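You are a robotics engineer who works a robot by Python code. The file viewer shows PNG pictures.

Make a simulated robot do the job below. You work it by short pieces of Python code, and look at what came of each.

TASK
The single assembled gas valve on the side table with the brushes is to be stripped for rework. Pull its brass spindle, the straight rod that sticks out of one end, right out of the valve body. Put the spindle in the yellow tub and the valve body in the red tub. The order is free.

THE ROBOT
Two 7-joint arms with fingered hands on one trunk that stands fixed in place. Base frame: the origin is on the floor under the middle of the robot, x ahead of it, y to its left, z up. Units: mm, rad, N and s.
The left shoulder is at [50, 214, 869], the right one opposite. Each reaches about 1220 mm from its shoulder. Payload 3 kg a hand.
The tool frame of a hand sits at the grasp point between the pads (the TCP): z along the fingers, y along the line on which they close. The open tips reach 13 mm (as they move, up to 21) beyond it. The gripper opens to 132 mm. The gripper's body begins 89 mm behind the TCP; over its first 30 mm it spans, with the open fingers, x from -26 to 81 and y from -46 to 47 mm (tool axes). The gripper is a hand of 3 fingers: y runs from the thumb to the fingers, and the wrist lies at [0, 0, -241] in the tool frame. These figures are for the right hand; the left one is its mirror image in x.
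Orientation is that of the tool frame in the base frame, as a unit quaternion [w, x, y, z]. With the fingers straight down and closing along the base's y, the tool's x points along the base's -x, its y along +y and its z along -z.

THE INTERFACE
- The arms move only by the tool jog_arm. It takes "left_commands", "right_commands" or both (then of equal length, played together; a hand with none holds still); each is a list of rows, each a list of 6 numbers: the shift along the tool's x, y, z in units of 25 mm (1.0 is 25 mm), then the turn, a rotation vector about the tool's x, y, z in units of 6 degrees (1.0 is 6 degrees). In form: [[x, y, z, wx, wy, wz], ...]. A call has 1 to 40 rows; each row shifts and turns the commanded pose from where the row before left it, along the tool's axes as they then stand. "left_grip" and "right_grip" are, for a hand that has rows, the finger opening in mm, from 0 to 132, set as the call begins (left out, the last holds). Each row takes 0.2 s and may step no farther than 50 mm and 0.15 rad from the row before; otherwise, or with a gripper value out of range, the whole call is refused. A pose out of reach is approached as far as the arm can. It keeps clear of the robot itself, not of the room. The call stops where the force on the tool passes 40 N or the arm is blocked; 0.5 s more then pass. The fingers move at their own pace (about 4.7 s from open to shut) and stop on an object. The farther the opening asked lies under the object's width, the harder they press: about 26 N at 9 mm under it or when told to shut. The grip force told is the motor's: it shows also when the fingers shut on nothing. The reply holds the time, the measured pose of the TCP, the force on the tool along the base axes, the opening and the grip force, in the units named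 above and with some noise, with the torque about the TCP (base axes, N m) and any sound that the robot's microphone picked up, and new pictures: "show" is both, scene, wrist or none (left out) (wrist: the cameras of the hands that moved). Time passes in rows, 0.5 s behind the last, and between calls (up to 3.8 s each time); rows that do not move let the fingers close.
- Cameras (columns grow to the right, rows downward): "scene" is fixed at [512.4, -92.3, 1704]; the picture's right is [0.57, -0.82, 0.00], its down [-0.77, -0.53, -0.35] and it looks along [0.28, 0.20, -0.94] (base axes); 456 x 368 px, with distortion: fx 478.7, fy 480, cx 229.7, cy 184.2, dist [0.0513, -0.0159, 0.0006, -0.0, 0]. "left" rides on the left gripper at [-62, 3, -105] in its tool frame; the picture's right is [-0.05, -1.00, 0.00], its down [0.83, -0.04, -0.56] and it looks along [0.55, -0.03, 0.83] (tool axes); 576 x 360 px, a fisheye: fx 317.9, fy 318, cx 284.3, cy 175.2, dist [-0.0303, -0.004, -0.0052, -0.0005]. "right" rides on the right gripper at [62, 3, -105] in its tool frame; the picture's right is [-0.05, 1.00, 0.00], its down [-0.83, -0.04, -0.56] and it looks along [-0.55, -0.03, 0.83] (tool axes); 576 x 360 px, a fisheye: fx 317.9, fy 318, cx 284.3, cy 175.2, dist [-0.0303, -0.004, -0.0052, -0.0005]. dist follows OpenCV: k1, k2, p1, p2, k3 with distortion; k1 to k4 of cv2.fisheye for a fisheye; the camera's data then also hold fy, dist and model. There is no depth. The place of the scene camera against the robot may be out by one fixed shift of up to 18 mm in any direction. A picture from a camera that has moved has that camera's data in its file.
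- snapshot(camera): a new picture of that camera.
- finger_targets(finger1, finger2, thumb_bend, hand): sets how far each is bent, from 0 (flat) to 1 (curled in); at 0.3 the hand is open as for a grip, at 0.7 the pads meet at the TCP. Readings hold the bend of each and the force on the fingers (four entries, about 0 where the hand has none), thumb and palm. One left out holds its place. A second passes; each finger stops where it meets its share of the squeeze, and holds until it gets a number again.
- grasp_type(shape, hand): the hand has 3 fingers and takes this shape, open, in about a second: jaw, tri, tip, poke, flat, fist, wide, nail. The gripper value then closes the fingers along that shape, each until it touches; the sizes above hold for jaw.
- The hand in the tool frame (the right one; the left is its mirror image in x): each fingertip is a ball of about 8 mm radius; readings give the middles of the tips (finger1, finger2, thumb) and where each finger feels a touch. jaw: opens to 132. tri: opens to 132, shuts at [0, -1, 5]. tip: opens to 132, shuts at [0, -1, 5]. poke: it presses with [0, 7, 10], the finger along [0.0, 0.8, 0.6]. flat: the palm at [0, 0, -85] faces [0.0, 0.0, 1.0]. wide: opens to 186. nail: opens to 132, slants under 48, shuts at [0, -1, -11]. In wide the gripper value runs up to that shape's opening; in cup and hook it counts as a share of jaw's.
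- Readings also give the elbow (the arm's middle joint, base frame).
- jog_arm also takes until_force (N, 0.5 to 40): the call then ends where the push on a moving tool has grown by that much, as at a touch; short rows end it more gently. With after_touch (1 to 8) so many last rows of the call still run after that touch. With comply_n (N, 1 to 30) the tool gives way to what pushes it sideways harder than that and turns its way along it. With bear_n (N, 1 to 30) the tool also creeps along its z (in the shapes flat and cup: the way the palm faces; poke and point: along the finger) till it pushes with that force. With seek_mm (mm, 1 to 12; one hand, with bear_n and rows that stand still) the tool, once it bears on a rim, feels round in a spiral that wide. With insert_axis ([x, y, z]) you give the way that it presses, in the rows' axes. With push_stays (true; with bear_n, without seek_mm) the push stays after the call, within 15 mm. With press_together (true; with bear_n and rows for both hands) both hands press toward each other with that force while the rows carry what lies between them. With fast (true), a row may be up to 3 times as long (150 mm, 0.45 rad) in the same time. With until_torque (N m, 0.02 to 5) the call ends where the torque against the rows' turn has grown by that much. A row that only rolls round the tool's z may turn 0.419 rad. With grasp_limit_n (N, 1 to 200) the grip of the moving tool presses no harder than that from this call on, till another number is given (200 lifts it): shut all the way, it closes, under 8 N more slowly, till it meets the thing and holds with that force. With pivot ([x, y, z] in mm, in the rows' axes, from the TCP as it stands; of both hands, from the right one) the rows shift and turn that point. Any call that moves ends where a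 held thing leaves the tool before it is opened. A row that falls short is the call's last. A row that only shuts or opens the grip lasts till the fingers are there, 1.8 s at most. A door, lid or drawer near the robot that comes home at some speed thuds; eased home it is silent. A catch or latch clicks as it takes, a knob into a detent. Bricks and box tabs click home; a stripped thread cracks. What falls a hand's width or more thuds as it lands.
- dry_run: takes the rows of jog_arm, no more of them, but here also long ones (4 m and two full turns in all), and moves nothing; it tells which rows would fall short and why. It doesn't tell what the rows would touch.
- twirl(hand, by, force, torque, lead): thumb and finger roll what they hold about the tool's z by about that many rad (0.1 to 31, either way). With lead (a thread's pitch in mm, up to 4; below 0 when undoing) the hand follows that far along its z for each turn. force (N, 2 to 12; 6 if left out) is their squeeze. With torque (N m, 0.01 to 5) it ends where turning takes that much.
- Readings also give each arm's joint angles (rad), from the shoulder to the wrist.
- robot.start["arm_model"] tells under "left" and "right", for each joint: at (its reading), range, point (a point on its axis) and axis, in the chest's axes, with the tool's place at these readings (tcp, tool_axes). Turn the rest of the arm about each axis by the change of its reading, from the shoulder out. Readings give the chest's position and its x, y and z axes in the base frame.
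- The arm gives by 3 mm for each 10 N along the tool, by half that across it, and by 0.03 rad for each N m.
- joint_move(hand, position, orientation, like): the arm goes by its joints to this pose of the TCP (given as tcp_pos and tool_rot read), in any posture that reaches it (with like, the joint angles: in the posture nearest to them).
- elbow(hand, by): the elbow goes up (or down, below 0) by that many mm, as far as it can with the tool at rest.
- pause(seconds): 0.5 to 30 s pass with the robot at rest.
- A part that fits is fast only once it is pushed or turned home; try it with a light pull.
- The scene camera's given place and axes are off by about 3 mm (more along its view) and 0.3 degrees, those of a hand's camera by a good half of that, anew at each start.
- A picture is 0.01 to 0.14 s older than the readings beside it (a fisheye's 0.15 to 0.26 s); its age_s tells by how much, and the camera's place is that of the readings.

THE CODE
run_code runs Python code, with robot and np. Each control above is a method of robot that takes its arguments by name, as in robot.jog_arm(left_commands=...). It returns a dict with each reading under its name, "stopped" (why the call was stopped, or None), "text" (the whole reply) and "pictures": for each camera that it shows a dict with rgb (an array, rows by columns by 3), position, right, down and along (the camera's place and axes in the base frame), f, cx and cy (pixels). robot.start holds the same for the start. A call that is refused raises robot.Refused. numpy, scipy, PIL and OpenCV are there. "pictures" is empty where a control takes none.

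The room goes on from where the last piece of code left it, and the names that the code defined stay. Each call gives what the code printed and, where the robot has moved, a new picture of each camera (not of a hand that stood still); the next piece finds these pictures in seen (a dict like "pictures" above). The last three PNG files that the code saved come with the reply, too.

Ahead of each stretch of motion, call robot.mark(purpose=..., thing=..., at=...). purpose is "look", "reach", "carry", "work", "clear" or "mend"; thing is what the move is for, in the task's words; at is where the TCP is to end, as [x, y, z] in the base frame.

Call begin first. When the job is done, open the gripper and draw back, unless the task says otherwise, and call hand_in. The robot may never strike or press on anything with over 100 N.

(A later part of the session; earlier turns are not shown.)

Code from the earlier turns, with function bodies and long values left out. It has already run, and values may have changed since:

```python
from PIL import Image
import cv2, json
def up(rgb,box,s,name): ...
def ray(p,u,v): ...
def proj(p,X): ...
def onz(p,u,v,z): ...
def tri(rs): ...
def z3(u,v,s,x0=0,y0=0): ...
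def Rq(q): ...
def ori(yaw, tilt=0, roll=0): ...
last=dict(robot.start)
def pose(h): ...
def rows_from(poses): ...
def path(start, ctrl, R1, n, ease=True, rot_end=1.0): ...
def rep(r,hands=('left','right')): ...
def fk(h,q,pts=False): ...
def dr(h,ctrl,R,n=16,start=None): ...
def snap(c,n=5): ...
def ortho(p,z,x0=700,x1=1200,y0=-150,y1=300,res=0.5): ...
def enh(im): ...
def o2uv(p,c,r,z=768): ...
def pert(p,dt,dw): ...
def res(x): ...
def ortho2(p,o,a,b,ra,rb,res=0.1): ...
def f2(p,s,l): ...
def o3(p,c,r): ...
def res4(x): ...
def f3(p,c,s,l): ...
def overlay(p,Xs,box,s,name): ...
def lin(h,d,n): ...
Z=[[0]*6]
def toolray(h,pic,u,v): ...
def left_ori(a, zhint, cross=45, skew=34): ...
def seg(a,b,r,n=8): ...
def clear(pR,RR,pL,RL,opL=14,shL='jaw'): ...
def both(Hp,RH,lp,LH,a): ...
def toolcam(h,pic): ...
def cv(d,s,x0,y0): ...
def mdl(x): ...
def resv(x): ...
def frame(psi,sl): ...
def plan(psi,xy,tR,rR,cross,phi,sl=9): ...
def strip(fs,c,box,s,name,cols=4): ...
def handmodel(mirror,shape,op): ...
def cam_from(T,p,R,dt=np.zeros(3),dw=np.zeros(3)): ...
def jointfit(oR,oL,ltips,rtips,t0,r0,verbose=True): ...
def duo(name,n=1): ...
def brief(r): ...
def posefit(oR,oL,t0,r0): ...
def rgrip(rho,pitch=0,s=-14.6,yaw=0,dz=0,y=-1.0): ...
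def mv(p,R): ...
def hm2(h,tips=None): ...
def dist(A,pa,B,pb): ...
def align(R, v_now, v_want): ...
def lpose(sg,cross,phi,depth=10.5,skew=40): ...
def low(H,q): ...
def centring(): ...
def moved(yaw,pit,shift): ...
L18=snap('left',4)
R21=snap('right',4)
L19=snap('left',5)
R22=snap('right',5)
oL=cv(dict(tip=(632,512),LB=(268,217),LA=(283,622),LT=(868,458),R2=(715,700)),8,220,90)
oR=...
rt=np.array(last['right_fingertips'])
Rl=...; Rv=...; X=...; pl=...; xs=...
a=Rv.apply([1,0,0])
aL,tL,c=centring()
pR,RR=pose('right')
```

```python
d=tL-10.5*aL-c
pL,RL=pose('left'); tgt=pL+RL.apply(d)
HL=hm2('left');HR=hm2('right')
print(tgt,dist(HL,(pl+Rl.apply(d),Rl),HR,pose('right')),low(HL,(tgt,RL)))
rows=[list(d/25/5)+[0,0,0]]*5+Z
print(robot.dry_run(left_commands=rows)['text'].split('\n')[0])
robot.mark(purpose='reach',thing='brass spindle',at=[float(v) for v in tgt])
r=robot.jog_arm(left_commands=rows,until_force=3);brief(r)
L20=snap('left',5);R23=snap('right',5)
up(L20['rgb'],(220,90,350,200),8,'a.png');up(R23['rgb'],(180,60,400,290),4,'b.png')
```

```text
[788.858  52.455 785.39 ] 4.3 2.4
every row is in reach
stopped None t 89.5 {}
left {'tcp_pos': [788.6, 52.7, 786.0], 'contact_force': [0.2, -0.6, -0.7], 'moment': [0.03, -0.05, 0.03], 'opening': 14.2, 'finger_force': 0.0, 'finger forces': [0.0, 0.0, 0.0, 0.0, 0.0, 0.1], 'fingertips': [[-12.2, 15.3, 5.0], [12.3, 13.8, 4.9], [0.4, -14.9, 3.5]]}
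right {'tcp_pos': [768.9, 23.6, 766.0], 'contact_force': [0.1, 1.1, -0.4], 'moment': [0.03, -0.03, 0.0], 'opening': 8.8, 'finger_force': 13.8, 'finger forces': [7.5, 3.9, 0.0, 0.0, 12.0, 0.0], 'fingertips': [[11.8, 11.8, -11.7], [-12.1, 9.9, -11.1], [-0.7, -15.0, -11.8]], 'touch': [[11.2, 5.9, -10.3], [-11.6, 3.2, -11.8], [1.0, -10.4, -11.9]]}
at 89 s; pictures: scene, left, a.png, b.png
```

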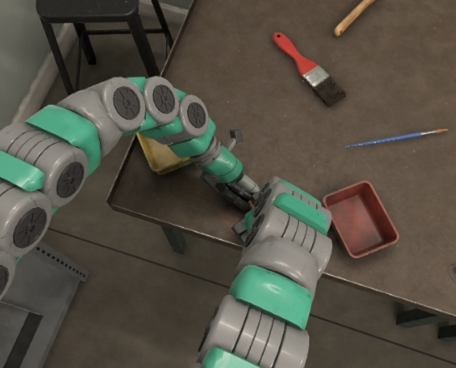

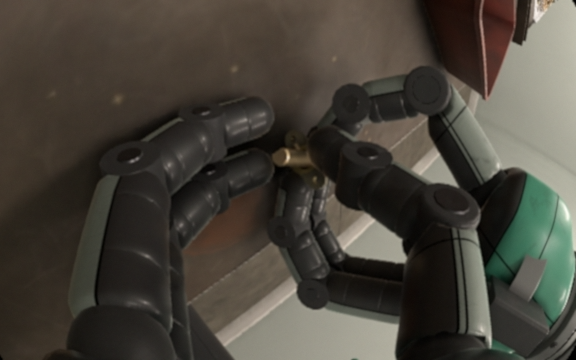

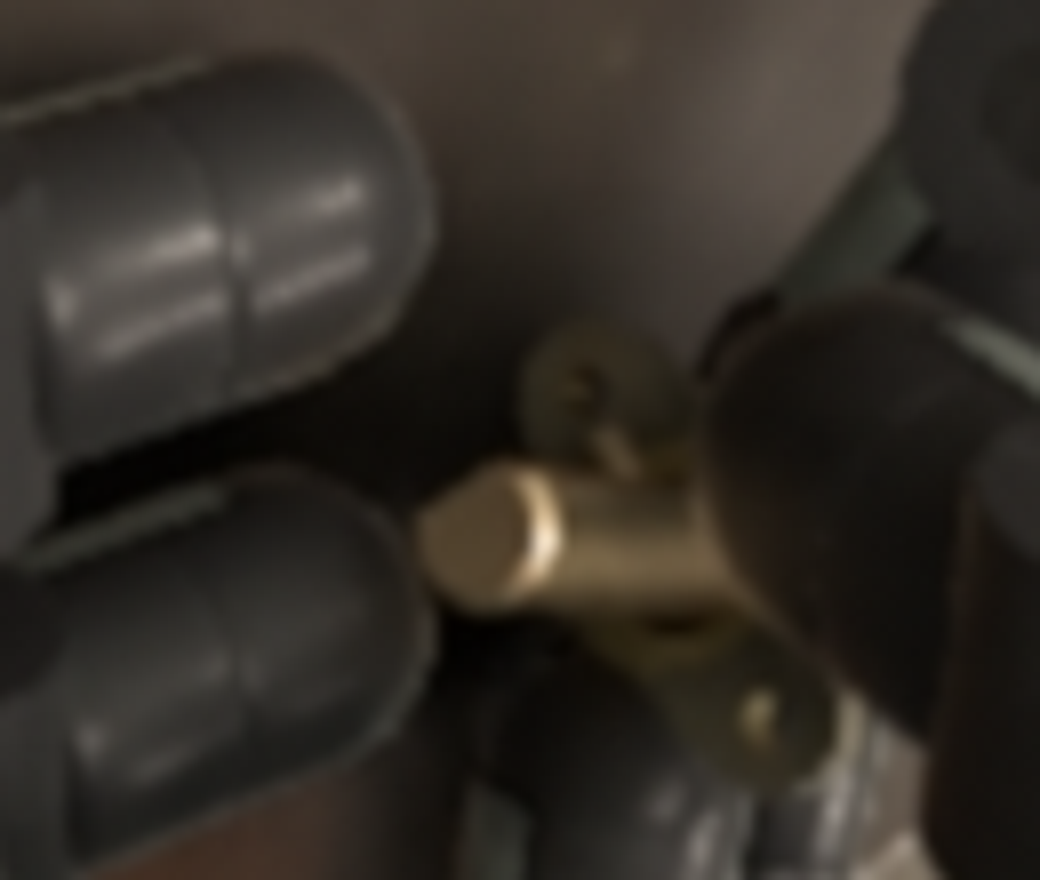

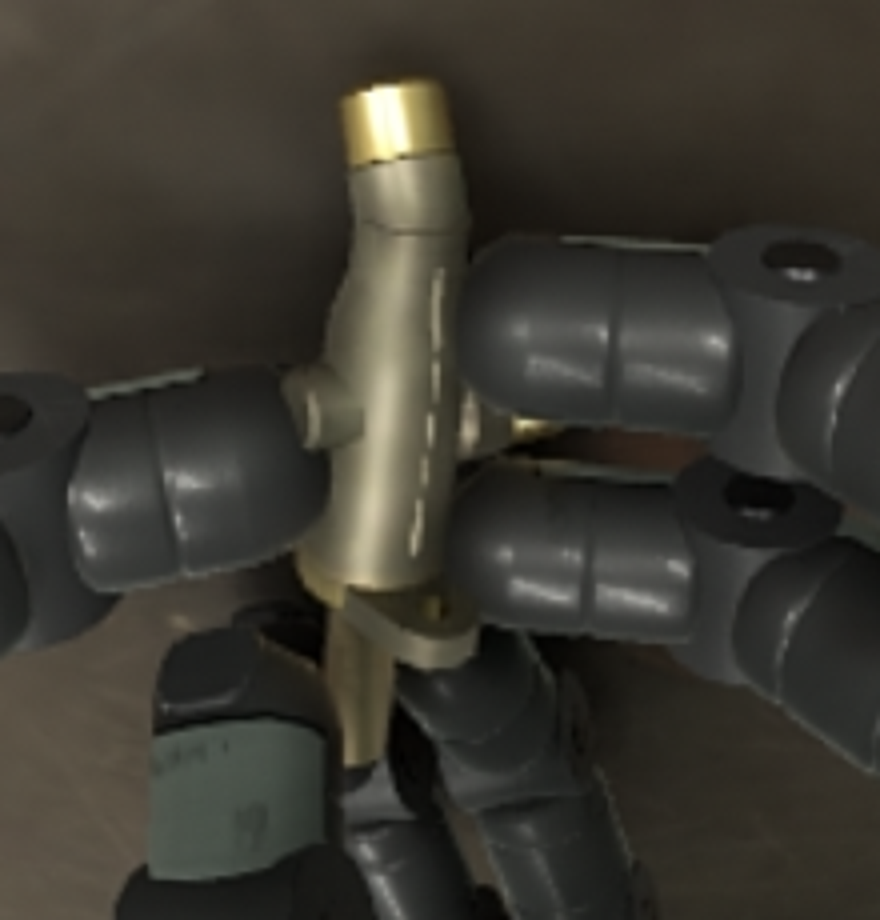

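```python
oL=cv(dict(tip=(483,533),h1f=(757,718),h2f=(588,392),LB=(268,217),LA=(283,622),LT=(868,458)),8,220,90)
oR=cv(dict(N=(395,95),ring=(410,222),stub=(298,408),h1=(433,607),be=(372,562),tip=(352,748),LA=(468,678),R1=(545,322),R2=(530,552),RT=(238,470)),4,180,60)
(X,tv,Rv,pl,Rl,cr,cl),xs=jointfit(oR,oL,dict(LB=[-11.9,14.8,5.0],LA=[11.9,14.3,5.0],LT=[0,-14.9,3.5]),dict(R1=rt[0],R2=rt[1],RT=rt[2]),[-14,-3,-10],[.5,0,0])
a=Rv.apply([1,0,0]);print(a,X['tip'],xs[:6])
aL,tL,c=centring()
print(tL-10.5*aL-c)
A_=np.array([11.9,7.3,5.3]);T_=np.array([0,-7.8,3.6]); n=(A_-T_)/np.linalg.norm(A_-T_)
print('pinch dir in valve frame',Rv.inv().apply(Rl.apply(n)))
im=cv2.resize(L20['rgb'][90:200,220:350],None,fx=8,fy=8,interpolation=cv2.INTER_CUBIC)
im=np.clip(im.astype(float)*1.8,0,255).astype(np.uint8)
def P8(p): q=(proj(cl,p)[0]-[220,90]+.5)*8; return (int(q[0]),int(q[1]))
for q,col in((A_,(255,0,0)),(T_,(255,0,0)),(c,(0,255,0))): cv2.circle(im,P8(pl+Rl.apply(q)),5,col,-1)
cv2.line(im,P8(X['tip']),P8(X['be']),(0,255,255),1)
cv2.circle(im,P8(X['tip']-10.5*a),5,(0,255,255),1)
Image.fromarray(im).save('a.png')
```

```text
cost 8.811069846928936 scale 0.9666622598308084 Lerr [1.022 0.159 1.794] rcam [-1.691  0.602  0.972] lcam [ 1.987  2.145 -1.649] tip+ 0.017967559465652882
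[[-0.93   0.704  0.361  0.421  0.113 -0.245 -2.757  0.221 -0.906  0.461  0.292  0.833 -1.119  0.125 -0.363 -0.313]
 [-0.723  0.683  0.767  0.086 -1.19   0.157 -0.471  0.556  0.138 -0.518 -0.014 -0.609 -0.147 -0.35   0.916  1.245]]
[0.42  0.862 0.284] [786.749  55.334 785.131] [-13.784  -4.405  -8.594   0.532   0.007   0.17 ]
[2.608 3.815 0.341] [-0.471  0.436 -0.767] depth 6.5 side -1.27 [ 0.639 -0.432 -0.637] normal 0.62 n.a -0.017
[ 1.446 -0.705  3.925]
pinch dir in valve frame [-0.017  0.996 -0.093]
at 89 s; pictures: a.png
```

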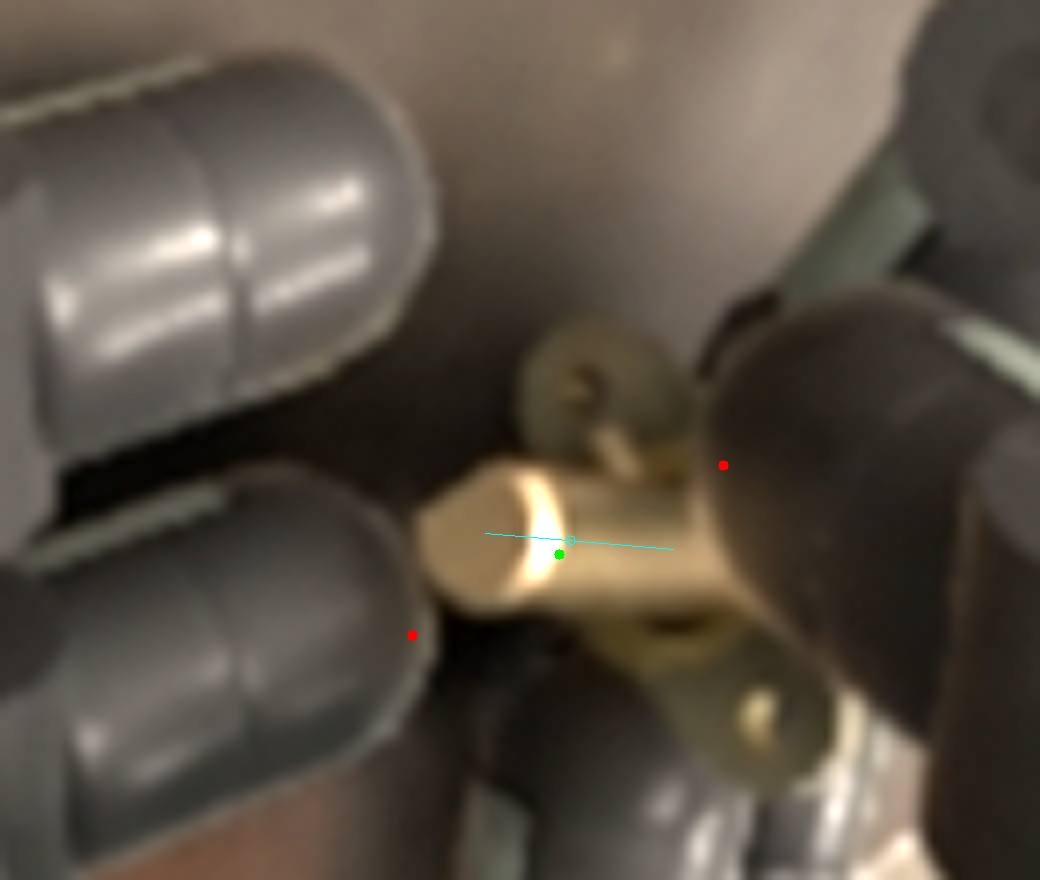

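```python
s_=9;x0,y0,x1,y1=205,195,345,300
im=cv2.resize(R23['rgb'][y0:y1,x0:x1],None,fx=s_,fy=s_,interpolation=cv2.INTER_CUBIC)
im=(255*np.clip(im/255.*1.6,0,1)**0.7).astype(np.uint8); im0=im.copy()
def PP(p): q=(proj(cr,p)[0]-[x0,y0]+.5)*s_; return (int(q[0]),int(q[1]))
def ball(im,cam,P,cen,r,col):
    v=cen-np.array(cam['position']);v/=np.linalg.norm(v);e1=np.cross(v,[0,0,1.]);e1/=np.linalg.norm(e1);e2=np.cross(v,e1)
    pts=np.array([P(cen+r*(np.cos(t)*e1+np.sin(t)*e2)) for t in np.linspace(0,2*np.pi,40)]);cv2.polylines(im,[pts.astype(np.int32)],True,col,1)
for k,r_ in(('LA',8),('LB',8),('LT',8.5),('R2',8)): ball(im,cr,PP,X[k],r_,(0,255,0))
cv2.line(im,PP(X['tip']),PP(X['be']),(0,255,255),1)
Image.fromarray(im).save('a.png');Image.fromarray(im0).save('b.png')
```

```text
at 89 s; pictures: a.png, b.png
```

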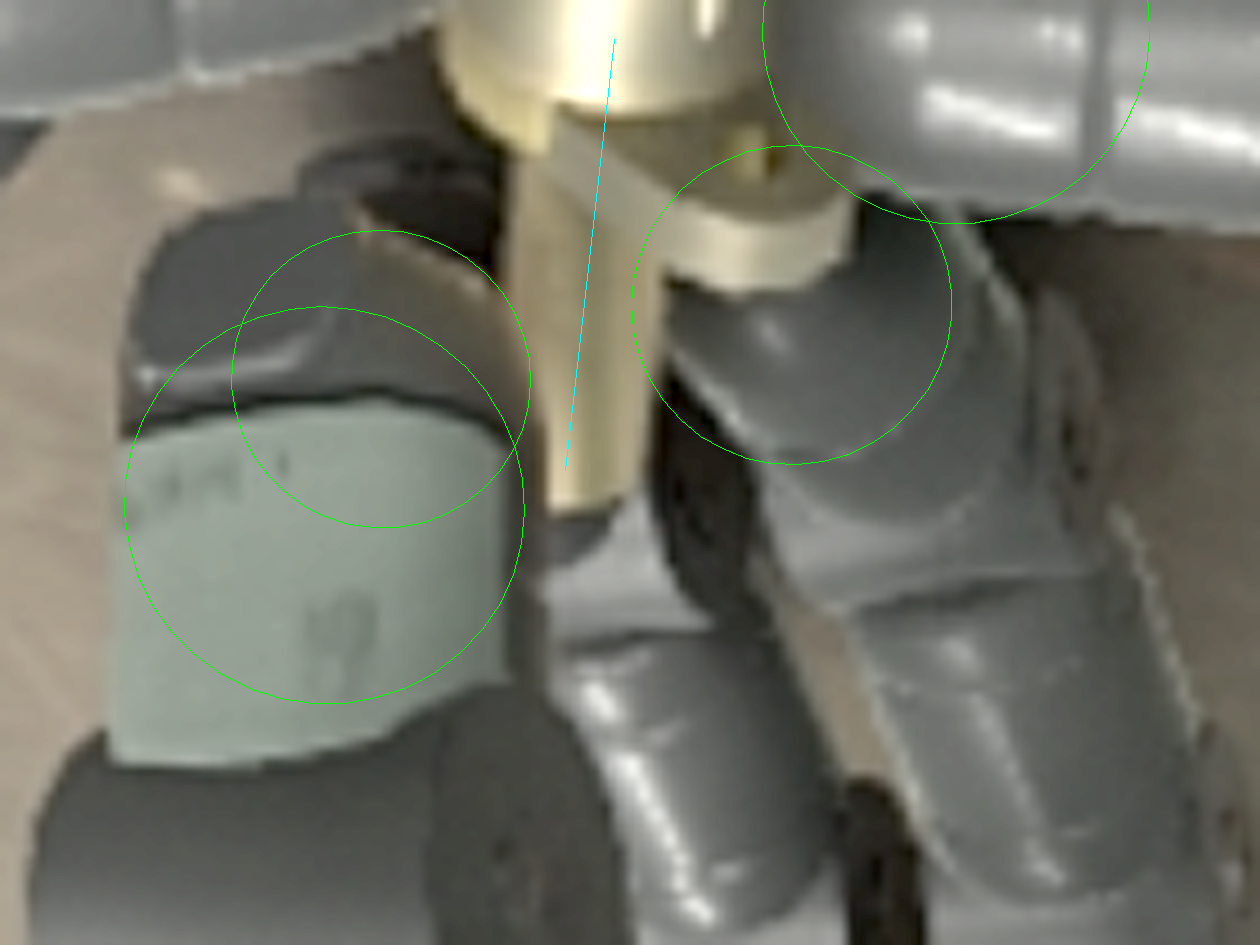

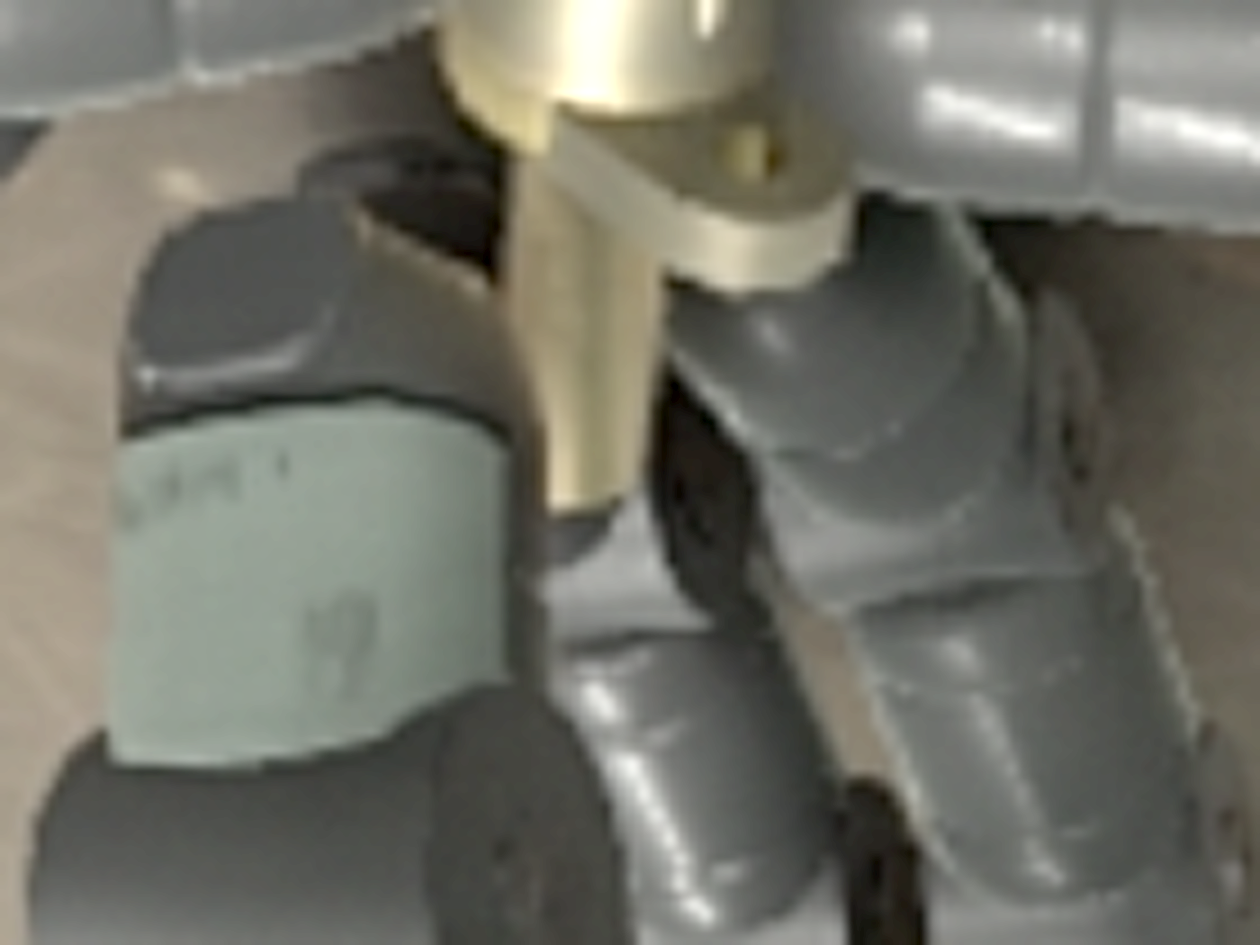

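```python
oR.update(cv(dict(LA=(808,255),LT=(338,450),LB=(395,318)),9,205,195))
(X,tv,Rv,pl,Rl,cr,cl),xs=jointfit(oR,oL,dict(LB=[-11.9,14.8,5.0],LA=[11.9,14.3,5.0],LT=[0,-14.9,3.5]),dict(R1=rt[0],R2=rt[1],RT=rt[2]),[-14,-3,-10],[.5,0,0])
a=Rv.apply([1,0,0]);print(a,X['tip'],xs[:6])
aL,tL,c=centring()
print(tL-10.5*aL-c)
print('pinch dir in valve frame',Rv.inv().apply(Rl.apply(n)))
im=im0.copy()
for k,r_ in(('LA',8),('LB',8),('LT',8.5),('R2',8)): ball(im,cr,PP,X[k],r_,(0,255,0))
cv2.line(im,PP(X['tip']),PP(X['be']),(0,255,255),1)
Image.fromarray(im).save('a.png')
for dep in (9.5,10.5,12,13):
    d=tL-dep*aL-c
    print(dep,dist(hm2('left',[[-12,4,5],[12,8,5],[0,-9,3.6]]),(pl+Rl.apply(d),Rl),HR,pose('right')),low(HL,(pl+Rl.apply(d),Rl)))
```

```text
cost 7.105172732209933 scale 0.9691081049525351 Lerr [ 0.02  -1.155 -0.252] rcam [-1.647  0.591  0.949] lcam [ 1.743  2.136 -2.283] tip+ 0.04125758824354583
[[-0.86   0.712  0.39   0.312  0.092 -0.294 -0.414  0.234 -0.893  0.492 -0.123 -0.342  0.215  1.258 -1.246  0.19  -0.307 -0.51 ]
 [-0.559  0.756  0.688 -0.023 -1.258  0.105 -0.246  0.486  0.048 -0.598 -0.35   0.813  0.08  -0.263 -0.393 -0.402  0.691  1.075]]
[0.42  0.861 0.286] [786.974  55.769 784.916] [-14.114  -4.46   -8.21    0.529   0.005   0.171]
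[ 1.316  3.85  -2.166] [-0.471  0.432 -0.769] depth 9.05 side -0.54 [ 0.64  -0.433 -0.635] normal -0.3 n.a -0.02
[ 0.154 -0.633  1.44 ]
pinch dir in valve frame [-0.02   0.995 -0.095]
9.5 7.4 2.4
10.5 6.6 2.1
12 5.4 1.7
13 4.5 1.4
at 89 s; pictures: a.png
```

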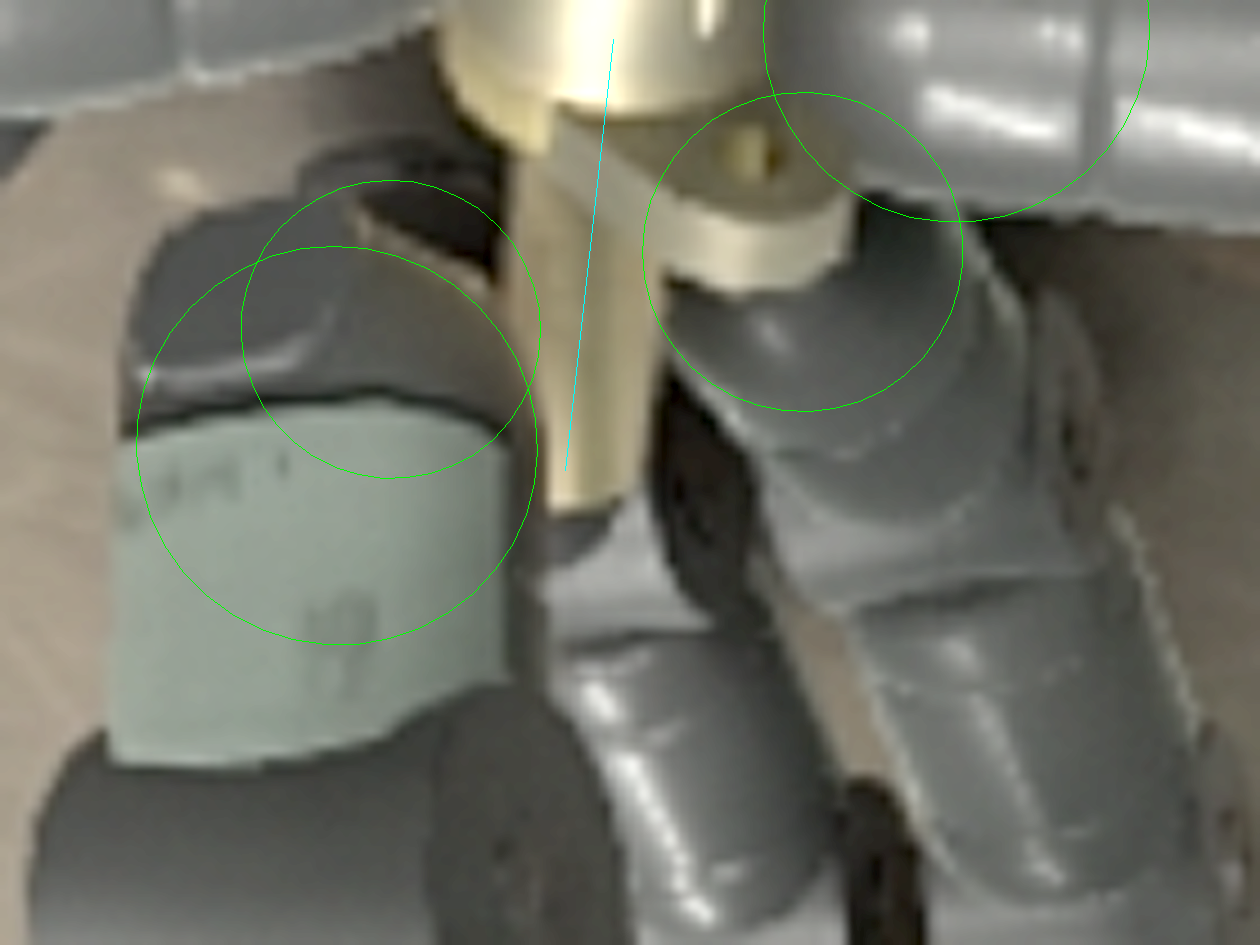

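```python
d=tL-10.7*aL-c
pL,RL=pose('left'); tgt=pL+RL.apply(d)
robot.mark(purpose='reach',thing='brass spindle',at=[float(v) for v in tgt])
r=robot.jog_arm(left_commands=[list(d/25)+[0,0,0]]+Z*3,left_grip=0,grasp_limit_n=200);brief(r)
L21,R24=duo('a.png',3)
```

```text
stopped None t 90.7 {}
left {'tcp_pos': [788.7, 50.2, 786.8], 'contact_force': [-0.4, -1.7, 0.6], 'mean force': [0.02, -0.44, 0.13], 'moment': [0.08, -0.01, 0.01], 'opening': 0.3, 'finger_force': 26.2, 'finger forces': [0.0, 13.4, 0.0, 0.1, 19.0, 0.0], 'fingertips': [[-11.7, -0.7, 1.9], [12.4, 7.4, 5.2], [-0.4, -5.4, 3.2]], 'touch': [None, [7.8, 3.9, 5.4], [0.9, -1.8, 3.0]]}
right {'tcp_pos': [768.9, 24.1, 765.9], 'contact_force': [0.2, 1.1, -0.3], 'mean force': [-0.13, 0.34, -0.35], 'moment': [-0.03, -0.01, 0.02], 'opening': 8.4, 'finger_force': 13.9, 'finger forces': [7.3, 4.6, 0.1, 0.1, 12.2, 0.1], 'fingertips': [[12.3, 11.4, -11.2], [-12.1, 9.9, -11.1], [-0.7, -15.0, -11.8]], 'touch': [[9.8, 6.7, -10.6], [-11.6, 5.1, -12.3], [2.3, -10.7, -11.7]]}
at 91 s; pictures: scene, left, a.png
```

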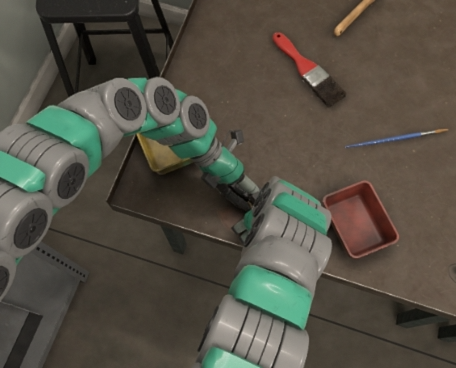

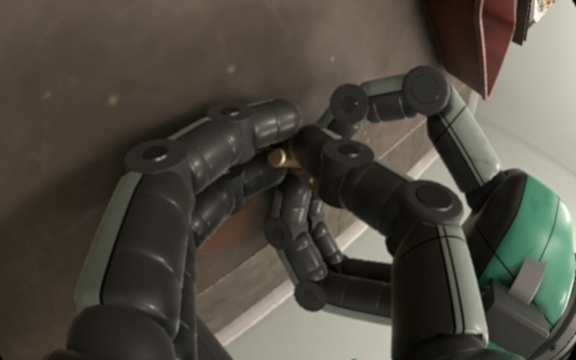

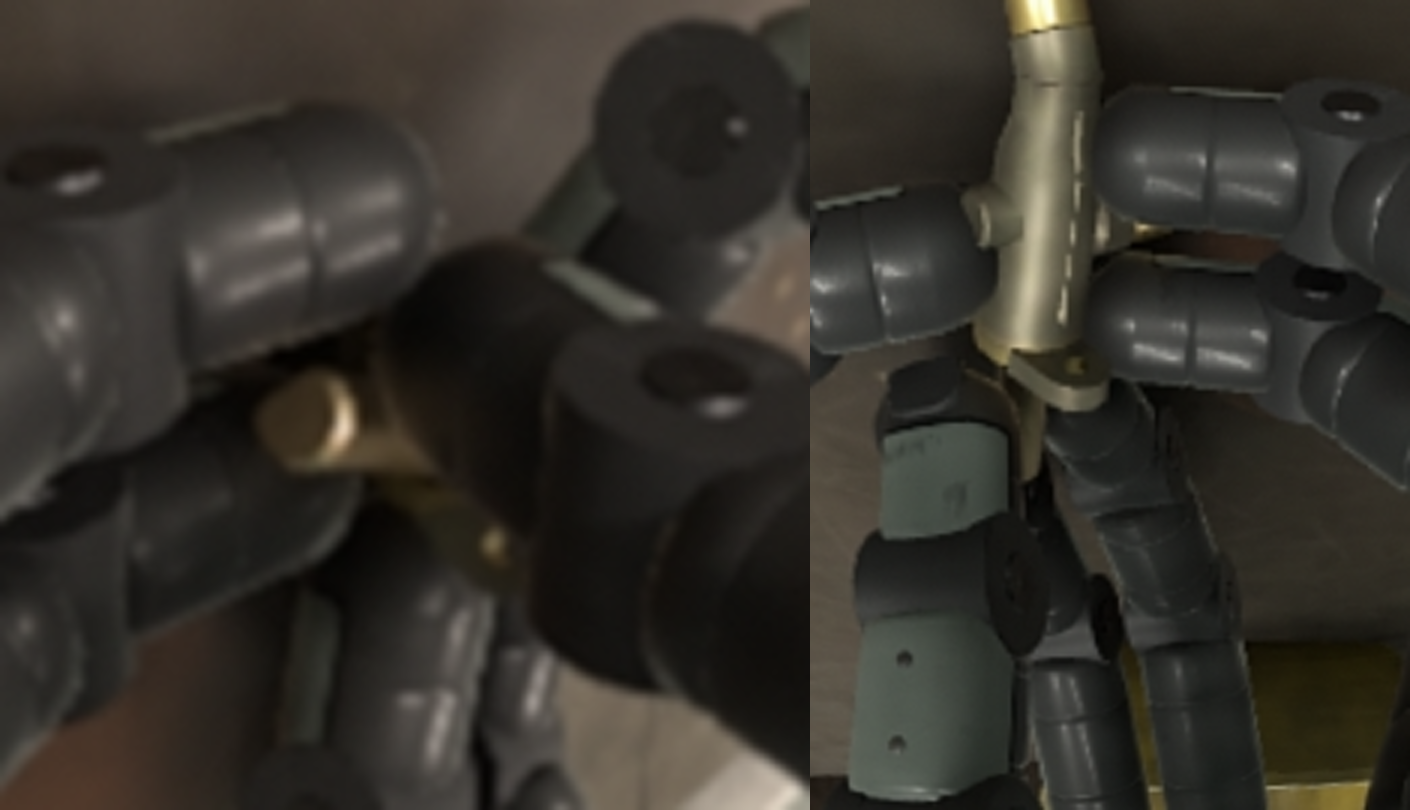

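```python
pL,RL=pose('left'); pL0=pL.copy()
robot.mark(purpose='work',thing='brass spindle',at=[float(v) for v in pL+34*a])
r=robot.jog_arm(right_commands=Z,right_grip=0,grasp_limit_n=21);brief(r)
ok=min(r['right_finger forces'][4],r['left_finger forces'][1],r['left_finger forces'][4])>8
if ok:
    r=robot.jog_arm(left_commands=lin('left',8*a,1)+Z*2);brief(r)
L22,R25=duo('a.png',3)
```

```text
stopped None t 91.2 {}
left {'tcp_pos': [788.7, 49.8, 786.8], 'contact_force': [0.4, -0.6, 0.2], 'mean force': [0.2, -1.27, 0.27], 'moment': [0.05, 0.04, -0.03], 'opening': 0.2, 'finger_force': 25.9, 'finger forces': [0.1, 14.9, 0.1, 0.0, 22.1, 0.0], 'fingertips': [[-12.4, -0.8, 1.1], [12.4, 7.4, 5.2], [-0.4, -5.4, 3.2]], 'touch': [None, [7.5, 4.7, 5.2], [1.5, -1.8, 2.0]]}
right {'tcp_pos': [768.9, 23.9, 765.8], 'contact_force': [0.5, 2.1, 0.3], 'mean force': [-0.14, 1.49, -0.16], 'moment': [-0.07, -0.03, 0.05], 'opening': 8.3, 'finger_force': 20.9, 'finger forces': [10.9, 7.5, 0.1, 0.0, 19.2, 0.0], 'fingertips': [[12.3, 11.4, -11.2], [-12.1, 9.9, -11.1], [-0.7, -15.0, -11.8]], 'touch': [[10.8, 6.0, -10.1], [-12.4, 5.3, -13.3], [1.8, -9.9, -11.9]]}
stopped None t 91.9 {}
left {'tcp_pos': [792.0, 56.4, 786.2], 'contact_force': [-0.2, -3.3, -0.3], 'mean force': [-0.79, -3.76, -0.39], 'moment': [0.02, -0.01, 0.02], 'opening': 0.2, 'finger_force': 25.8, 'finger forces': [0.0, 17.4, 0.1, 0.1, 24.8, 0.0], 'fingertips': [[-12.4, -0.8, 1.1], [11.6, 6.2, 5.0], [-0.4, -5.4, 3.2]], 'touch': [None, [9.0, 3.9, 5.2], [0.8, -1.5, 1.7]]}
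right {'tcp_pos': [771.1, 27.1, 765.6], 'contact_force': [1.1, 4.0, -0.1], 'mean force': [0.55, 4.08, -0.03], 'moment': [-0.12, 0.0, 0.02], 'opening': 8.1, 'finger_force': 20.7, 'finger forces': [11.1, 7.9, 0.1, 0.0, 21.1, 0.1], 'fingertips': [[12.3, 11.4, -11.2], [-12.1, 9.9, -11.1], [-0.7, -15.0, -11.8]], 'touch': [[12.0, 5.8, -10.3], [-11.5, 4.8, -12.9], [2.3, -10.0, -11.7]]}
at 92 s; pictures: scene, left, a.png
```

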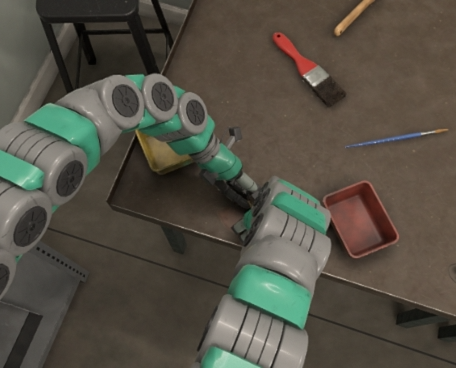

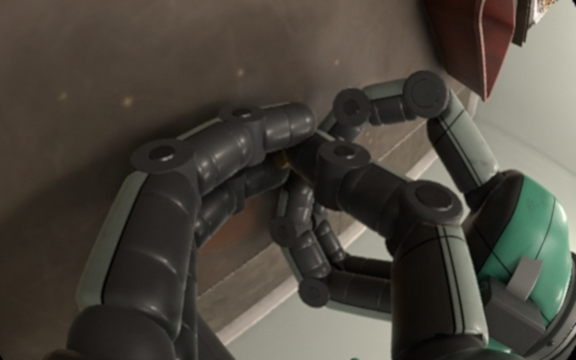

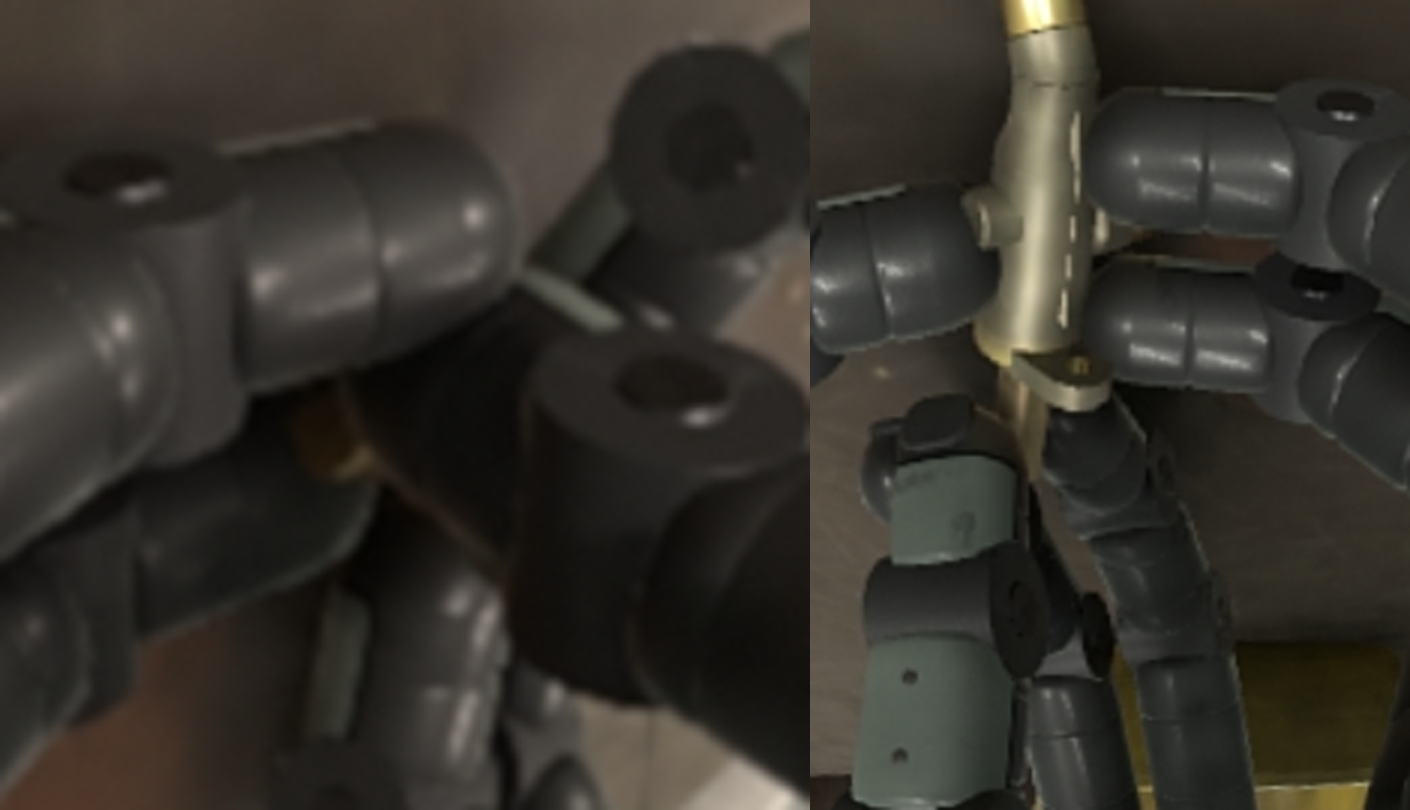

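```python
L23=snap('left',6);R26=snap('right',6)
def enh(p,box,s,g=1.6,ga=.7):
    x0,y0,x1,y1=box
    im=cv2.resize(p['rgb'][y0:y1,x0:x1],None,fx=s,fy=s,interpolation=cv2.INTER_CUBIC)
    return (255*np.clip(im/255.*g,0,1)**ga).astype(np.uint8)
Image.fromarray(np.hstack([enh(p,(235,190,315,280),8) for p in (R23,R24,R26)])).save('a.png')
Image.fromarray(np.hstack([enh(p,(255,120,335,200),8,2.5) for p in (L20,L21,L23)])).save('b.png')
r=robot.snapshot(camera='scene');print(r['text'])
```

```text
taken
at 92 s; pictures: a.png, b.png
```

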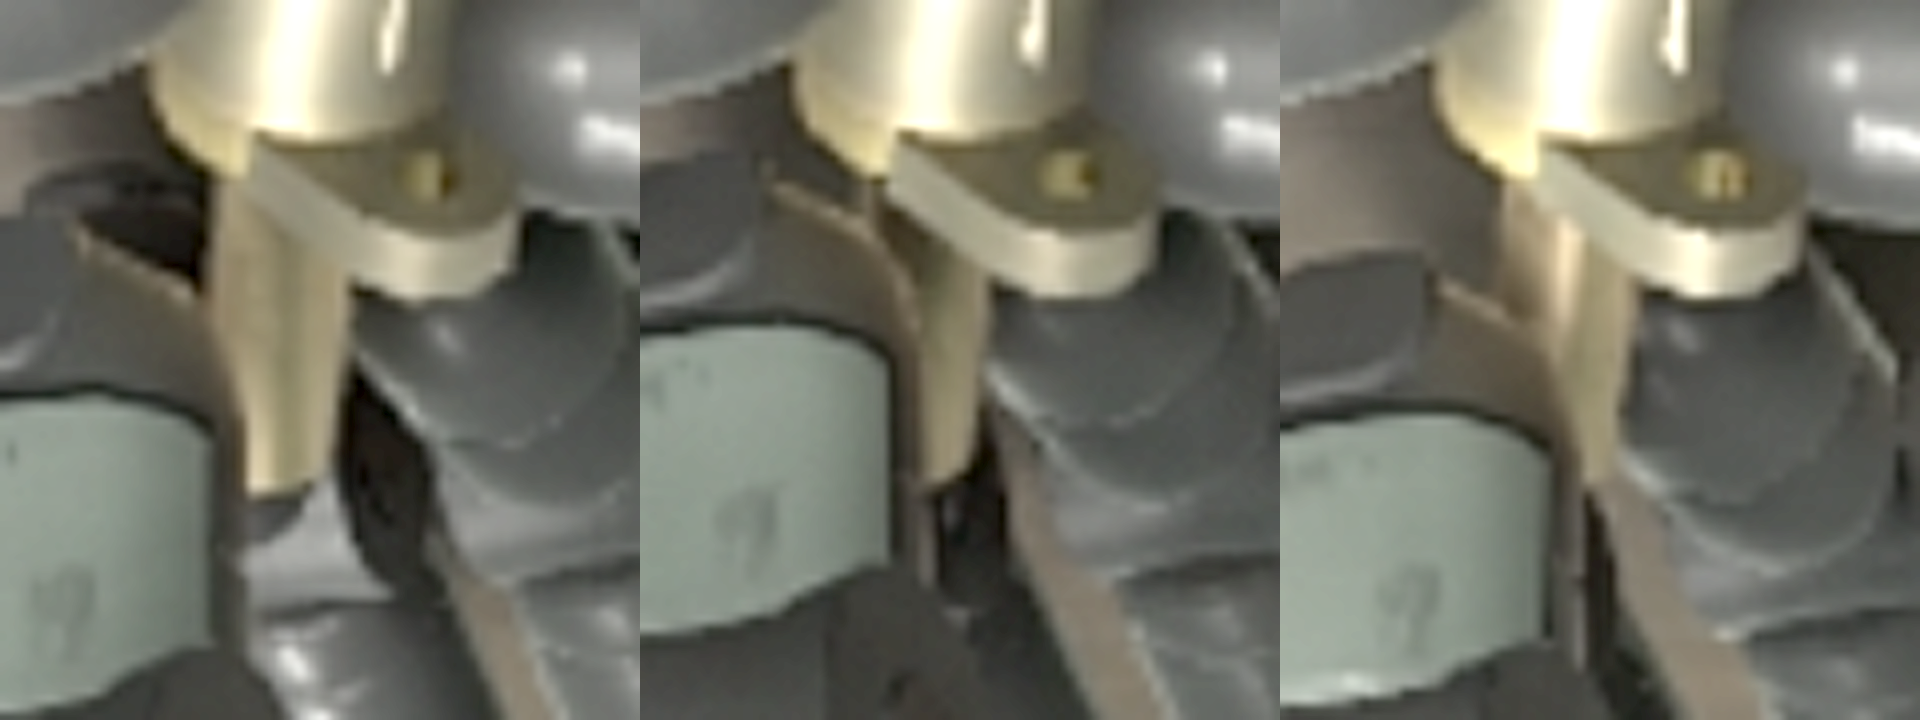

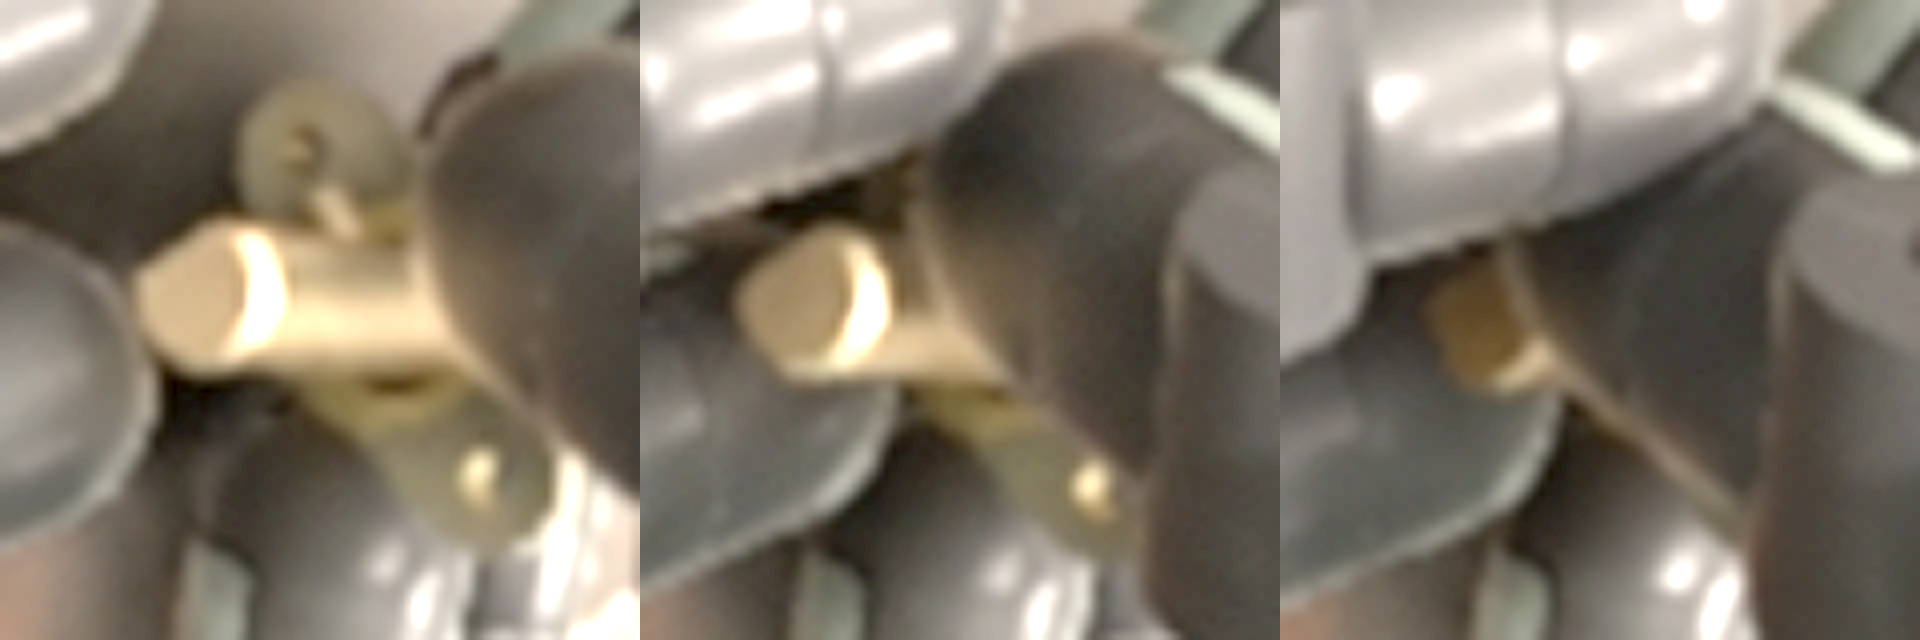

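```python
for s_ in (0.5,0.5,1,2):
    r=robot.pause(seconds=s_)
    last.update({k:v for k,v in r.items() if k!='pictures'})
    print(r['t'],[(k,v) for k,v in r.items() if 'mean' in k or 'finger forces' in k or 'tcp' in k or 'moment' in k])
print(r['text'])
```

```text
92.4 [('left_tcp_pos', [792.0, 56.4, 786.3]), ('left_mean force', [-0.92, -4.15, 0.01]), ('left_moment', [0.02, 0.01, 0.0]), ('left_finger forces', [0.0, 17.4, 0.0, 0.0, 24.9, 0.0]), ('right_tcp_pos', [771.2, 27.1, 765.7]), ('right_mean force', [0.42, 4.15, -0.4]), ('right_moment', [-0.07, -0.04, 0.07]), ('right_finger forces', [11.1, 7.9, 0.0, 0.0, 21.1, 0.0])]
92.9 [('left_tcp_pos', [792.0, 56.5, 786.3]), ('left_mean force', [-0.63, -3.94, -0.41]), ('left_moment', [-0.01, 0.03, 0.02]), ('left_finger forces', [0.1, 17.1, 0.0, 0.0, 24.7, 0.0]), ('right_tcp_pos', [771.1, 27.1, 765.7]), ('right_mean force', [1.2, 4.07, 0.31]), ('right_moment', [-0.11, 0.0, 0.05]), ('right_finger forces', [11.1, 8.0, 0.0, 0.0, 20.9, 0.0])]
93.9 [('left_tcp_pos', [792.1, 56.5, 786.3]), ('left_mean force', [-0.47, -3.78, -0.1]), ('left_moment', [0.06, 0.05, 0.0]), ('left_finger forces', [0.1, 17.5, 0.1, 0.0, 24.8, 0.0]), ('right_tcp_pos', [771.1, 27.1, 765.7]), ('right_mean force', [0.68, 4.03, -0.13]), ('right_moment', [-0.09, 0.02, 0.07]), ('right_finger forces', [11.1, 7.9, 0.0, 0.0, 21.0, 0.1])]
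95.9 [('left_tcp_pos', [792.1, 56.6, 786.2]), ('left_mean force', [-0.63, -3.86, -0.26]), ('left_moment', [-0.04, 0.04, 0.03]), ('left_finger forces', [0.0, 17.5, 0.0, 0.0, 24.5, 0.1]), ('right_tcp_pos', [771.2, 27.0, 765.8]), ('right_mean force', [0.75, 3.66, 0.12]), ('right_moment', [-0.07, 0.03, 0.06]), ('right_finger forces', [11.5, 8.5, 0.1, 0.0, 21.7, 0.1])]
t: 95.9
left_tcp_pos: [792.1, 56.6, 786.2]
left_tool_rot: [-0.001, -0.037, 0.936, -0.35]
left_contact_force: [0.3, -3.7, -0.1]
left_mean force: [-0.63, -3.86, -0.26]
left_moment: [-0.04, 0.04, 0.03]
left_opening: 0.2
left_finger_force: 25.9
left_shape: jaw
left_bend: [0.75, 0.71, 0.71]
left_finger forces: [0.0, 17.5, 0.0, 0.0, 24.5, 0.1]
left_fingertips: [[-11.6, -2.1, 1.6], [11.6, 6.2, 5.0], [0.4, -7.7, 2.9]]
left_touch: [-, [7.8, 3.1, 4.8], [2.7, -2.4, 3.1]]
left_joint angles: [-0.075, 0.412, 0.12, 0.188, 0.66, 0.435, 1.271]
left_elbow: [568.7, 251.7, 1133.9]
right_tcp_pos: [771.2, 27.0, 765.8]
right_tool_rot: [0.109, -0.594, 0.794, 0.06]
right_contact_force: [-0.4, 3.7, -0.6]
right_mean force: [0.75, 3.66, 0.12]
right_moment: [-0.07, 0.03, 0.06]
right_opening: 7.6
right_finger_force: 21.0
right_shape: nail
right_bend: [0.73, 0.74, 0.56]
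right_finger forces: [11.5, 8.5, 0.1, 0.0, 21.7, 0.1]
right_fingertips: [[12.3, 11.4, -11.2], [-12.1, 9.9, -11.1], [-0.7, -15.0, -11.8]]
right_touch: [[10.6, 6.5, -10.8], [-11.6, 5.1, -12.3], [2.1, -9.7, -12.3]]
right_joint angles: [-0.346, 0.368, 0.084, 0.229, 0.154, 0.325, -2.744]
right_elbow: [536.0, -96.0, 1180.8]
chest position: [0.8, 0.8, 953.9]
chest axes: [[1.0, 0.0, 0.0], [0.0, 1.0, 0.0], [0.0, 0.0, 1.0]]
at 96 s; pictures: scene
```

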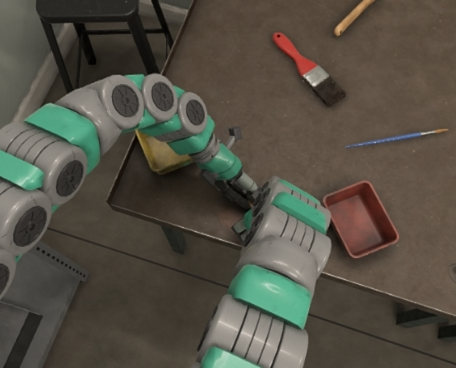

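```python
def pulling(r): return round(float((np.array(r['right_mean force'])-np.array(r['left_mean force']))@a/2),2)
prev=3.7;flat=0
for i in range(5):
    r=robot.jog_arm(left_commands=lin('left',0.8*a,1)+Z*3)
    last.update({k:v for k,v in r.items() if k!='pictures'})
    F=pulling(r)
    print(r['t'],F,r['left_mean force'],r['right_mean force'],r['left_tcp_pos'],r['right_tcp_pos'],r['left_finger forces'],r['right_finger forces'],r['stopped'])
    if F<prev+0.25: flat+=1
    if flat>=2 or r['stopped']: break
    prev=F
L24=snap('left',6);R27=snap('right',6)
Image.fromarray(np.hstack([enh(p,(235,190,315,280),8) for p in (R26,R27)])).save('a.png')
Image.fromarray(np.hstack([enh(p,(255,120,335,200),8,2.5) for p in (L23,L24)])).save('b.png')
```

```text
96.8 4.44 [-1.23, -4.3, -0.45] [1.32, 4.46, 0.48] [792.5, 56.9, 786.2] [771.3, 27.1, 765.9] [0.1, 17.5, 0.0, 0.0, 24.3, 0.1] [11.5, 8.1, 0.1, 0.1, 21.7, 0.0] None
97.7 4.71 [-1.53, -4.71, -0.52] [1.36, 4.51, 0.43] [793.5, 56.8, 787.9] [771.4, 27.2, 765.8] [0.0, 17.7, 0.1, 0.0, 24.3, 0.1] [11.5, 7.9, 0.0, 0.1, 21.9, 0.0] None
98.6 5.1 [-2.04, -5.18, -0.13] [1.25, 4.96, 0.19] [793.5, 57.3, 787.6] [771.4, 27.4, 765.8] [0.0, 17.7, 0.1, 0.1, 24.4, 0.0] [11.5, 7.9, 0.0, 0.0, 21.7, 0.0] None
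99.5 5.78 [-1.67, -5.8, 0.04] [2.07, 5.77, 0.15] [793.5, 59.2, 786.7] [771.5, 27.6, 765.8] [0.0, 17.7, 0.1, 0.0, 24.1, 0.1] [11.5, 7.7, 0.1, 0.1, 21.9, 0.1] None
100.4 5.69 [-2.2, -5.51, -0.28] [2.14, 5.5, -0.06] [793.5, 59.1, 786.7] [771.5, 27.6, 765.8] [0.1, 17.5, 0.0, 0.0, 24.1, 0.0] [11.5, 7.7, 0.0, 0.1, 21.8, 0.0] None
at 100 s; pictures: scene, a.png, b.png
```

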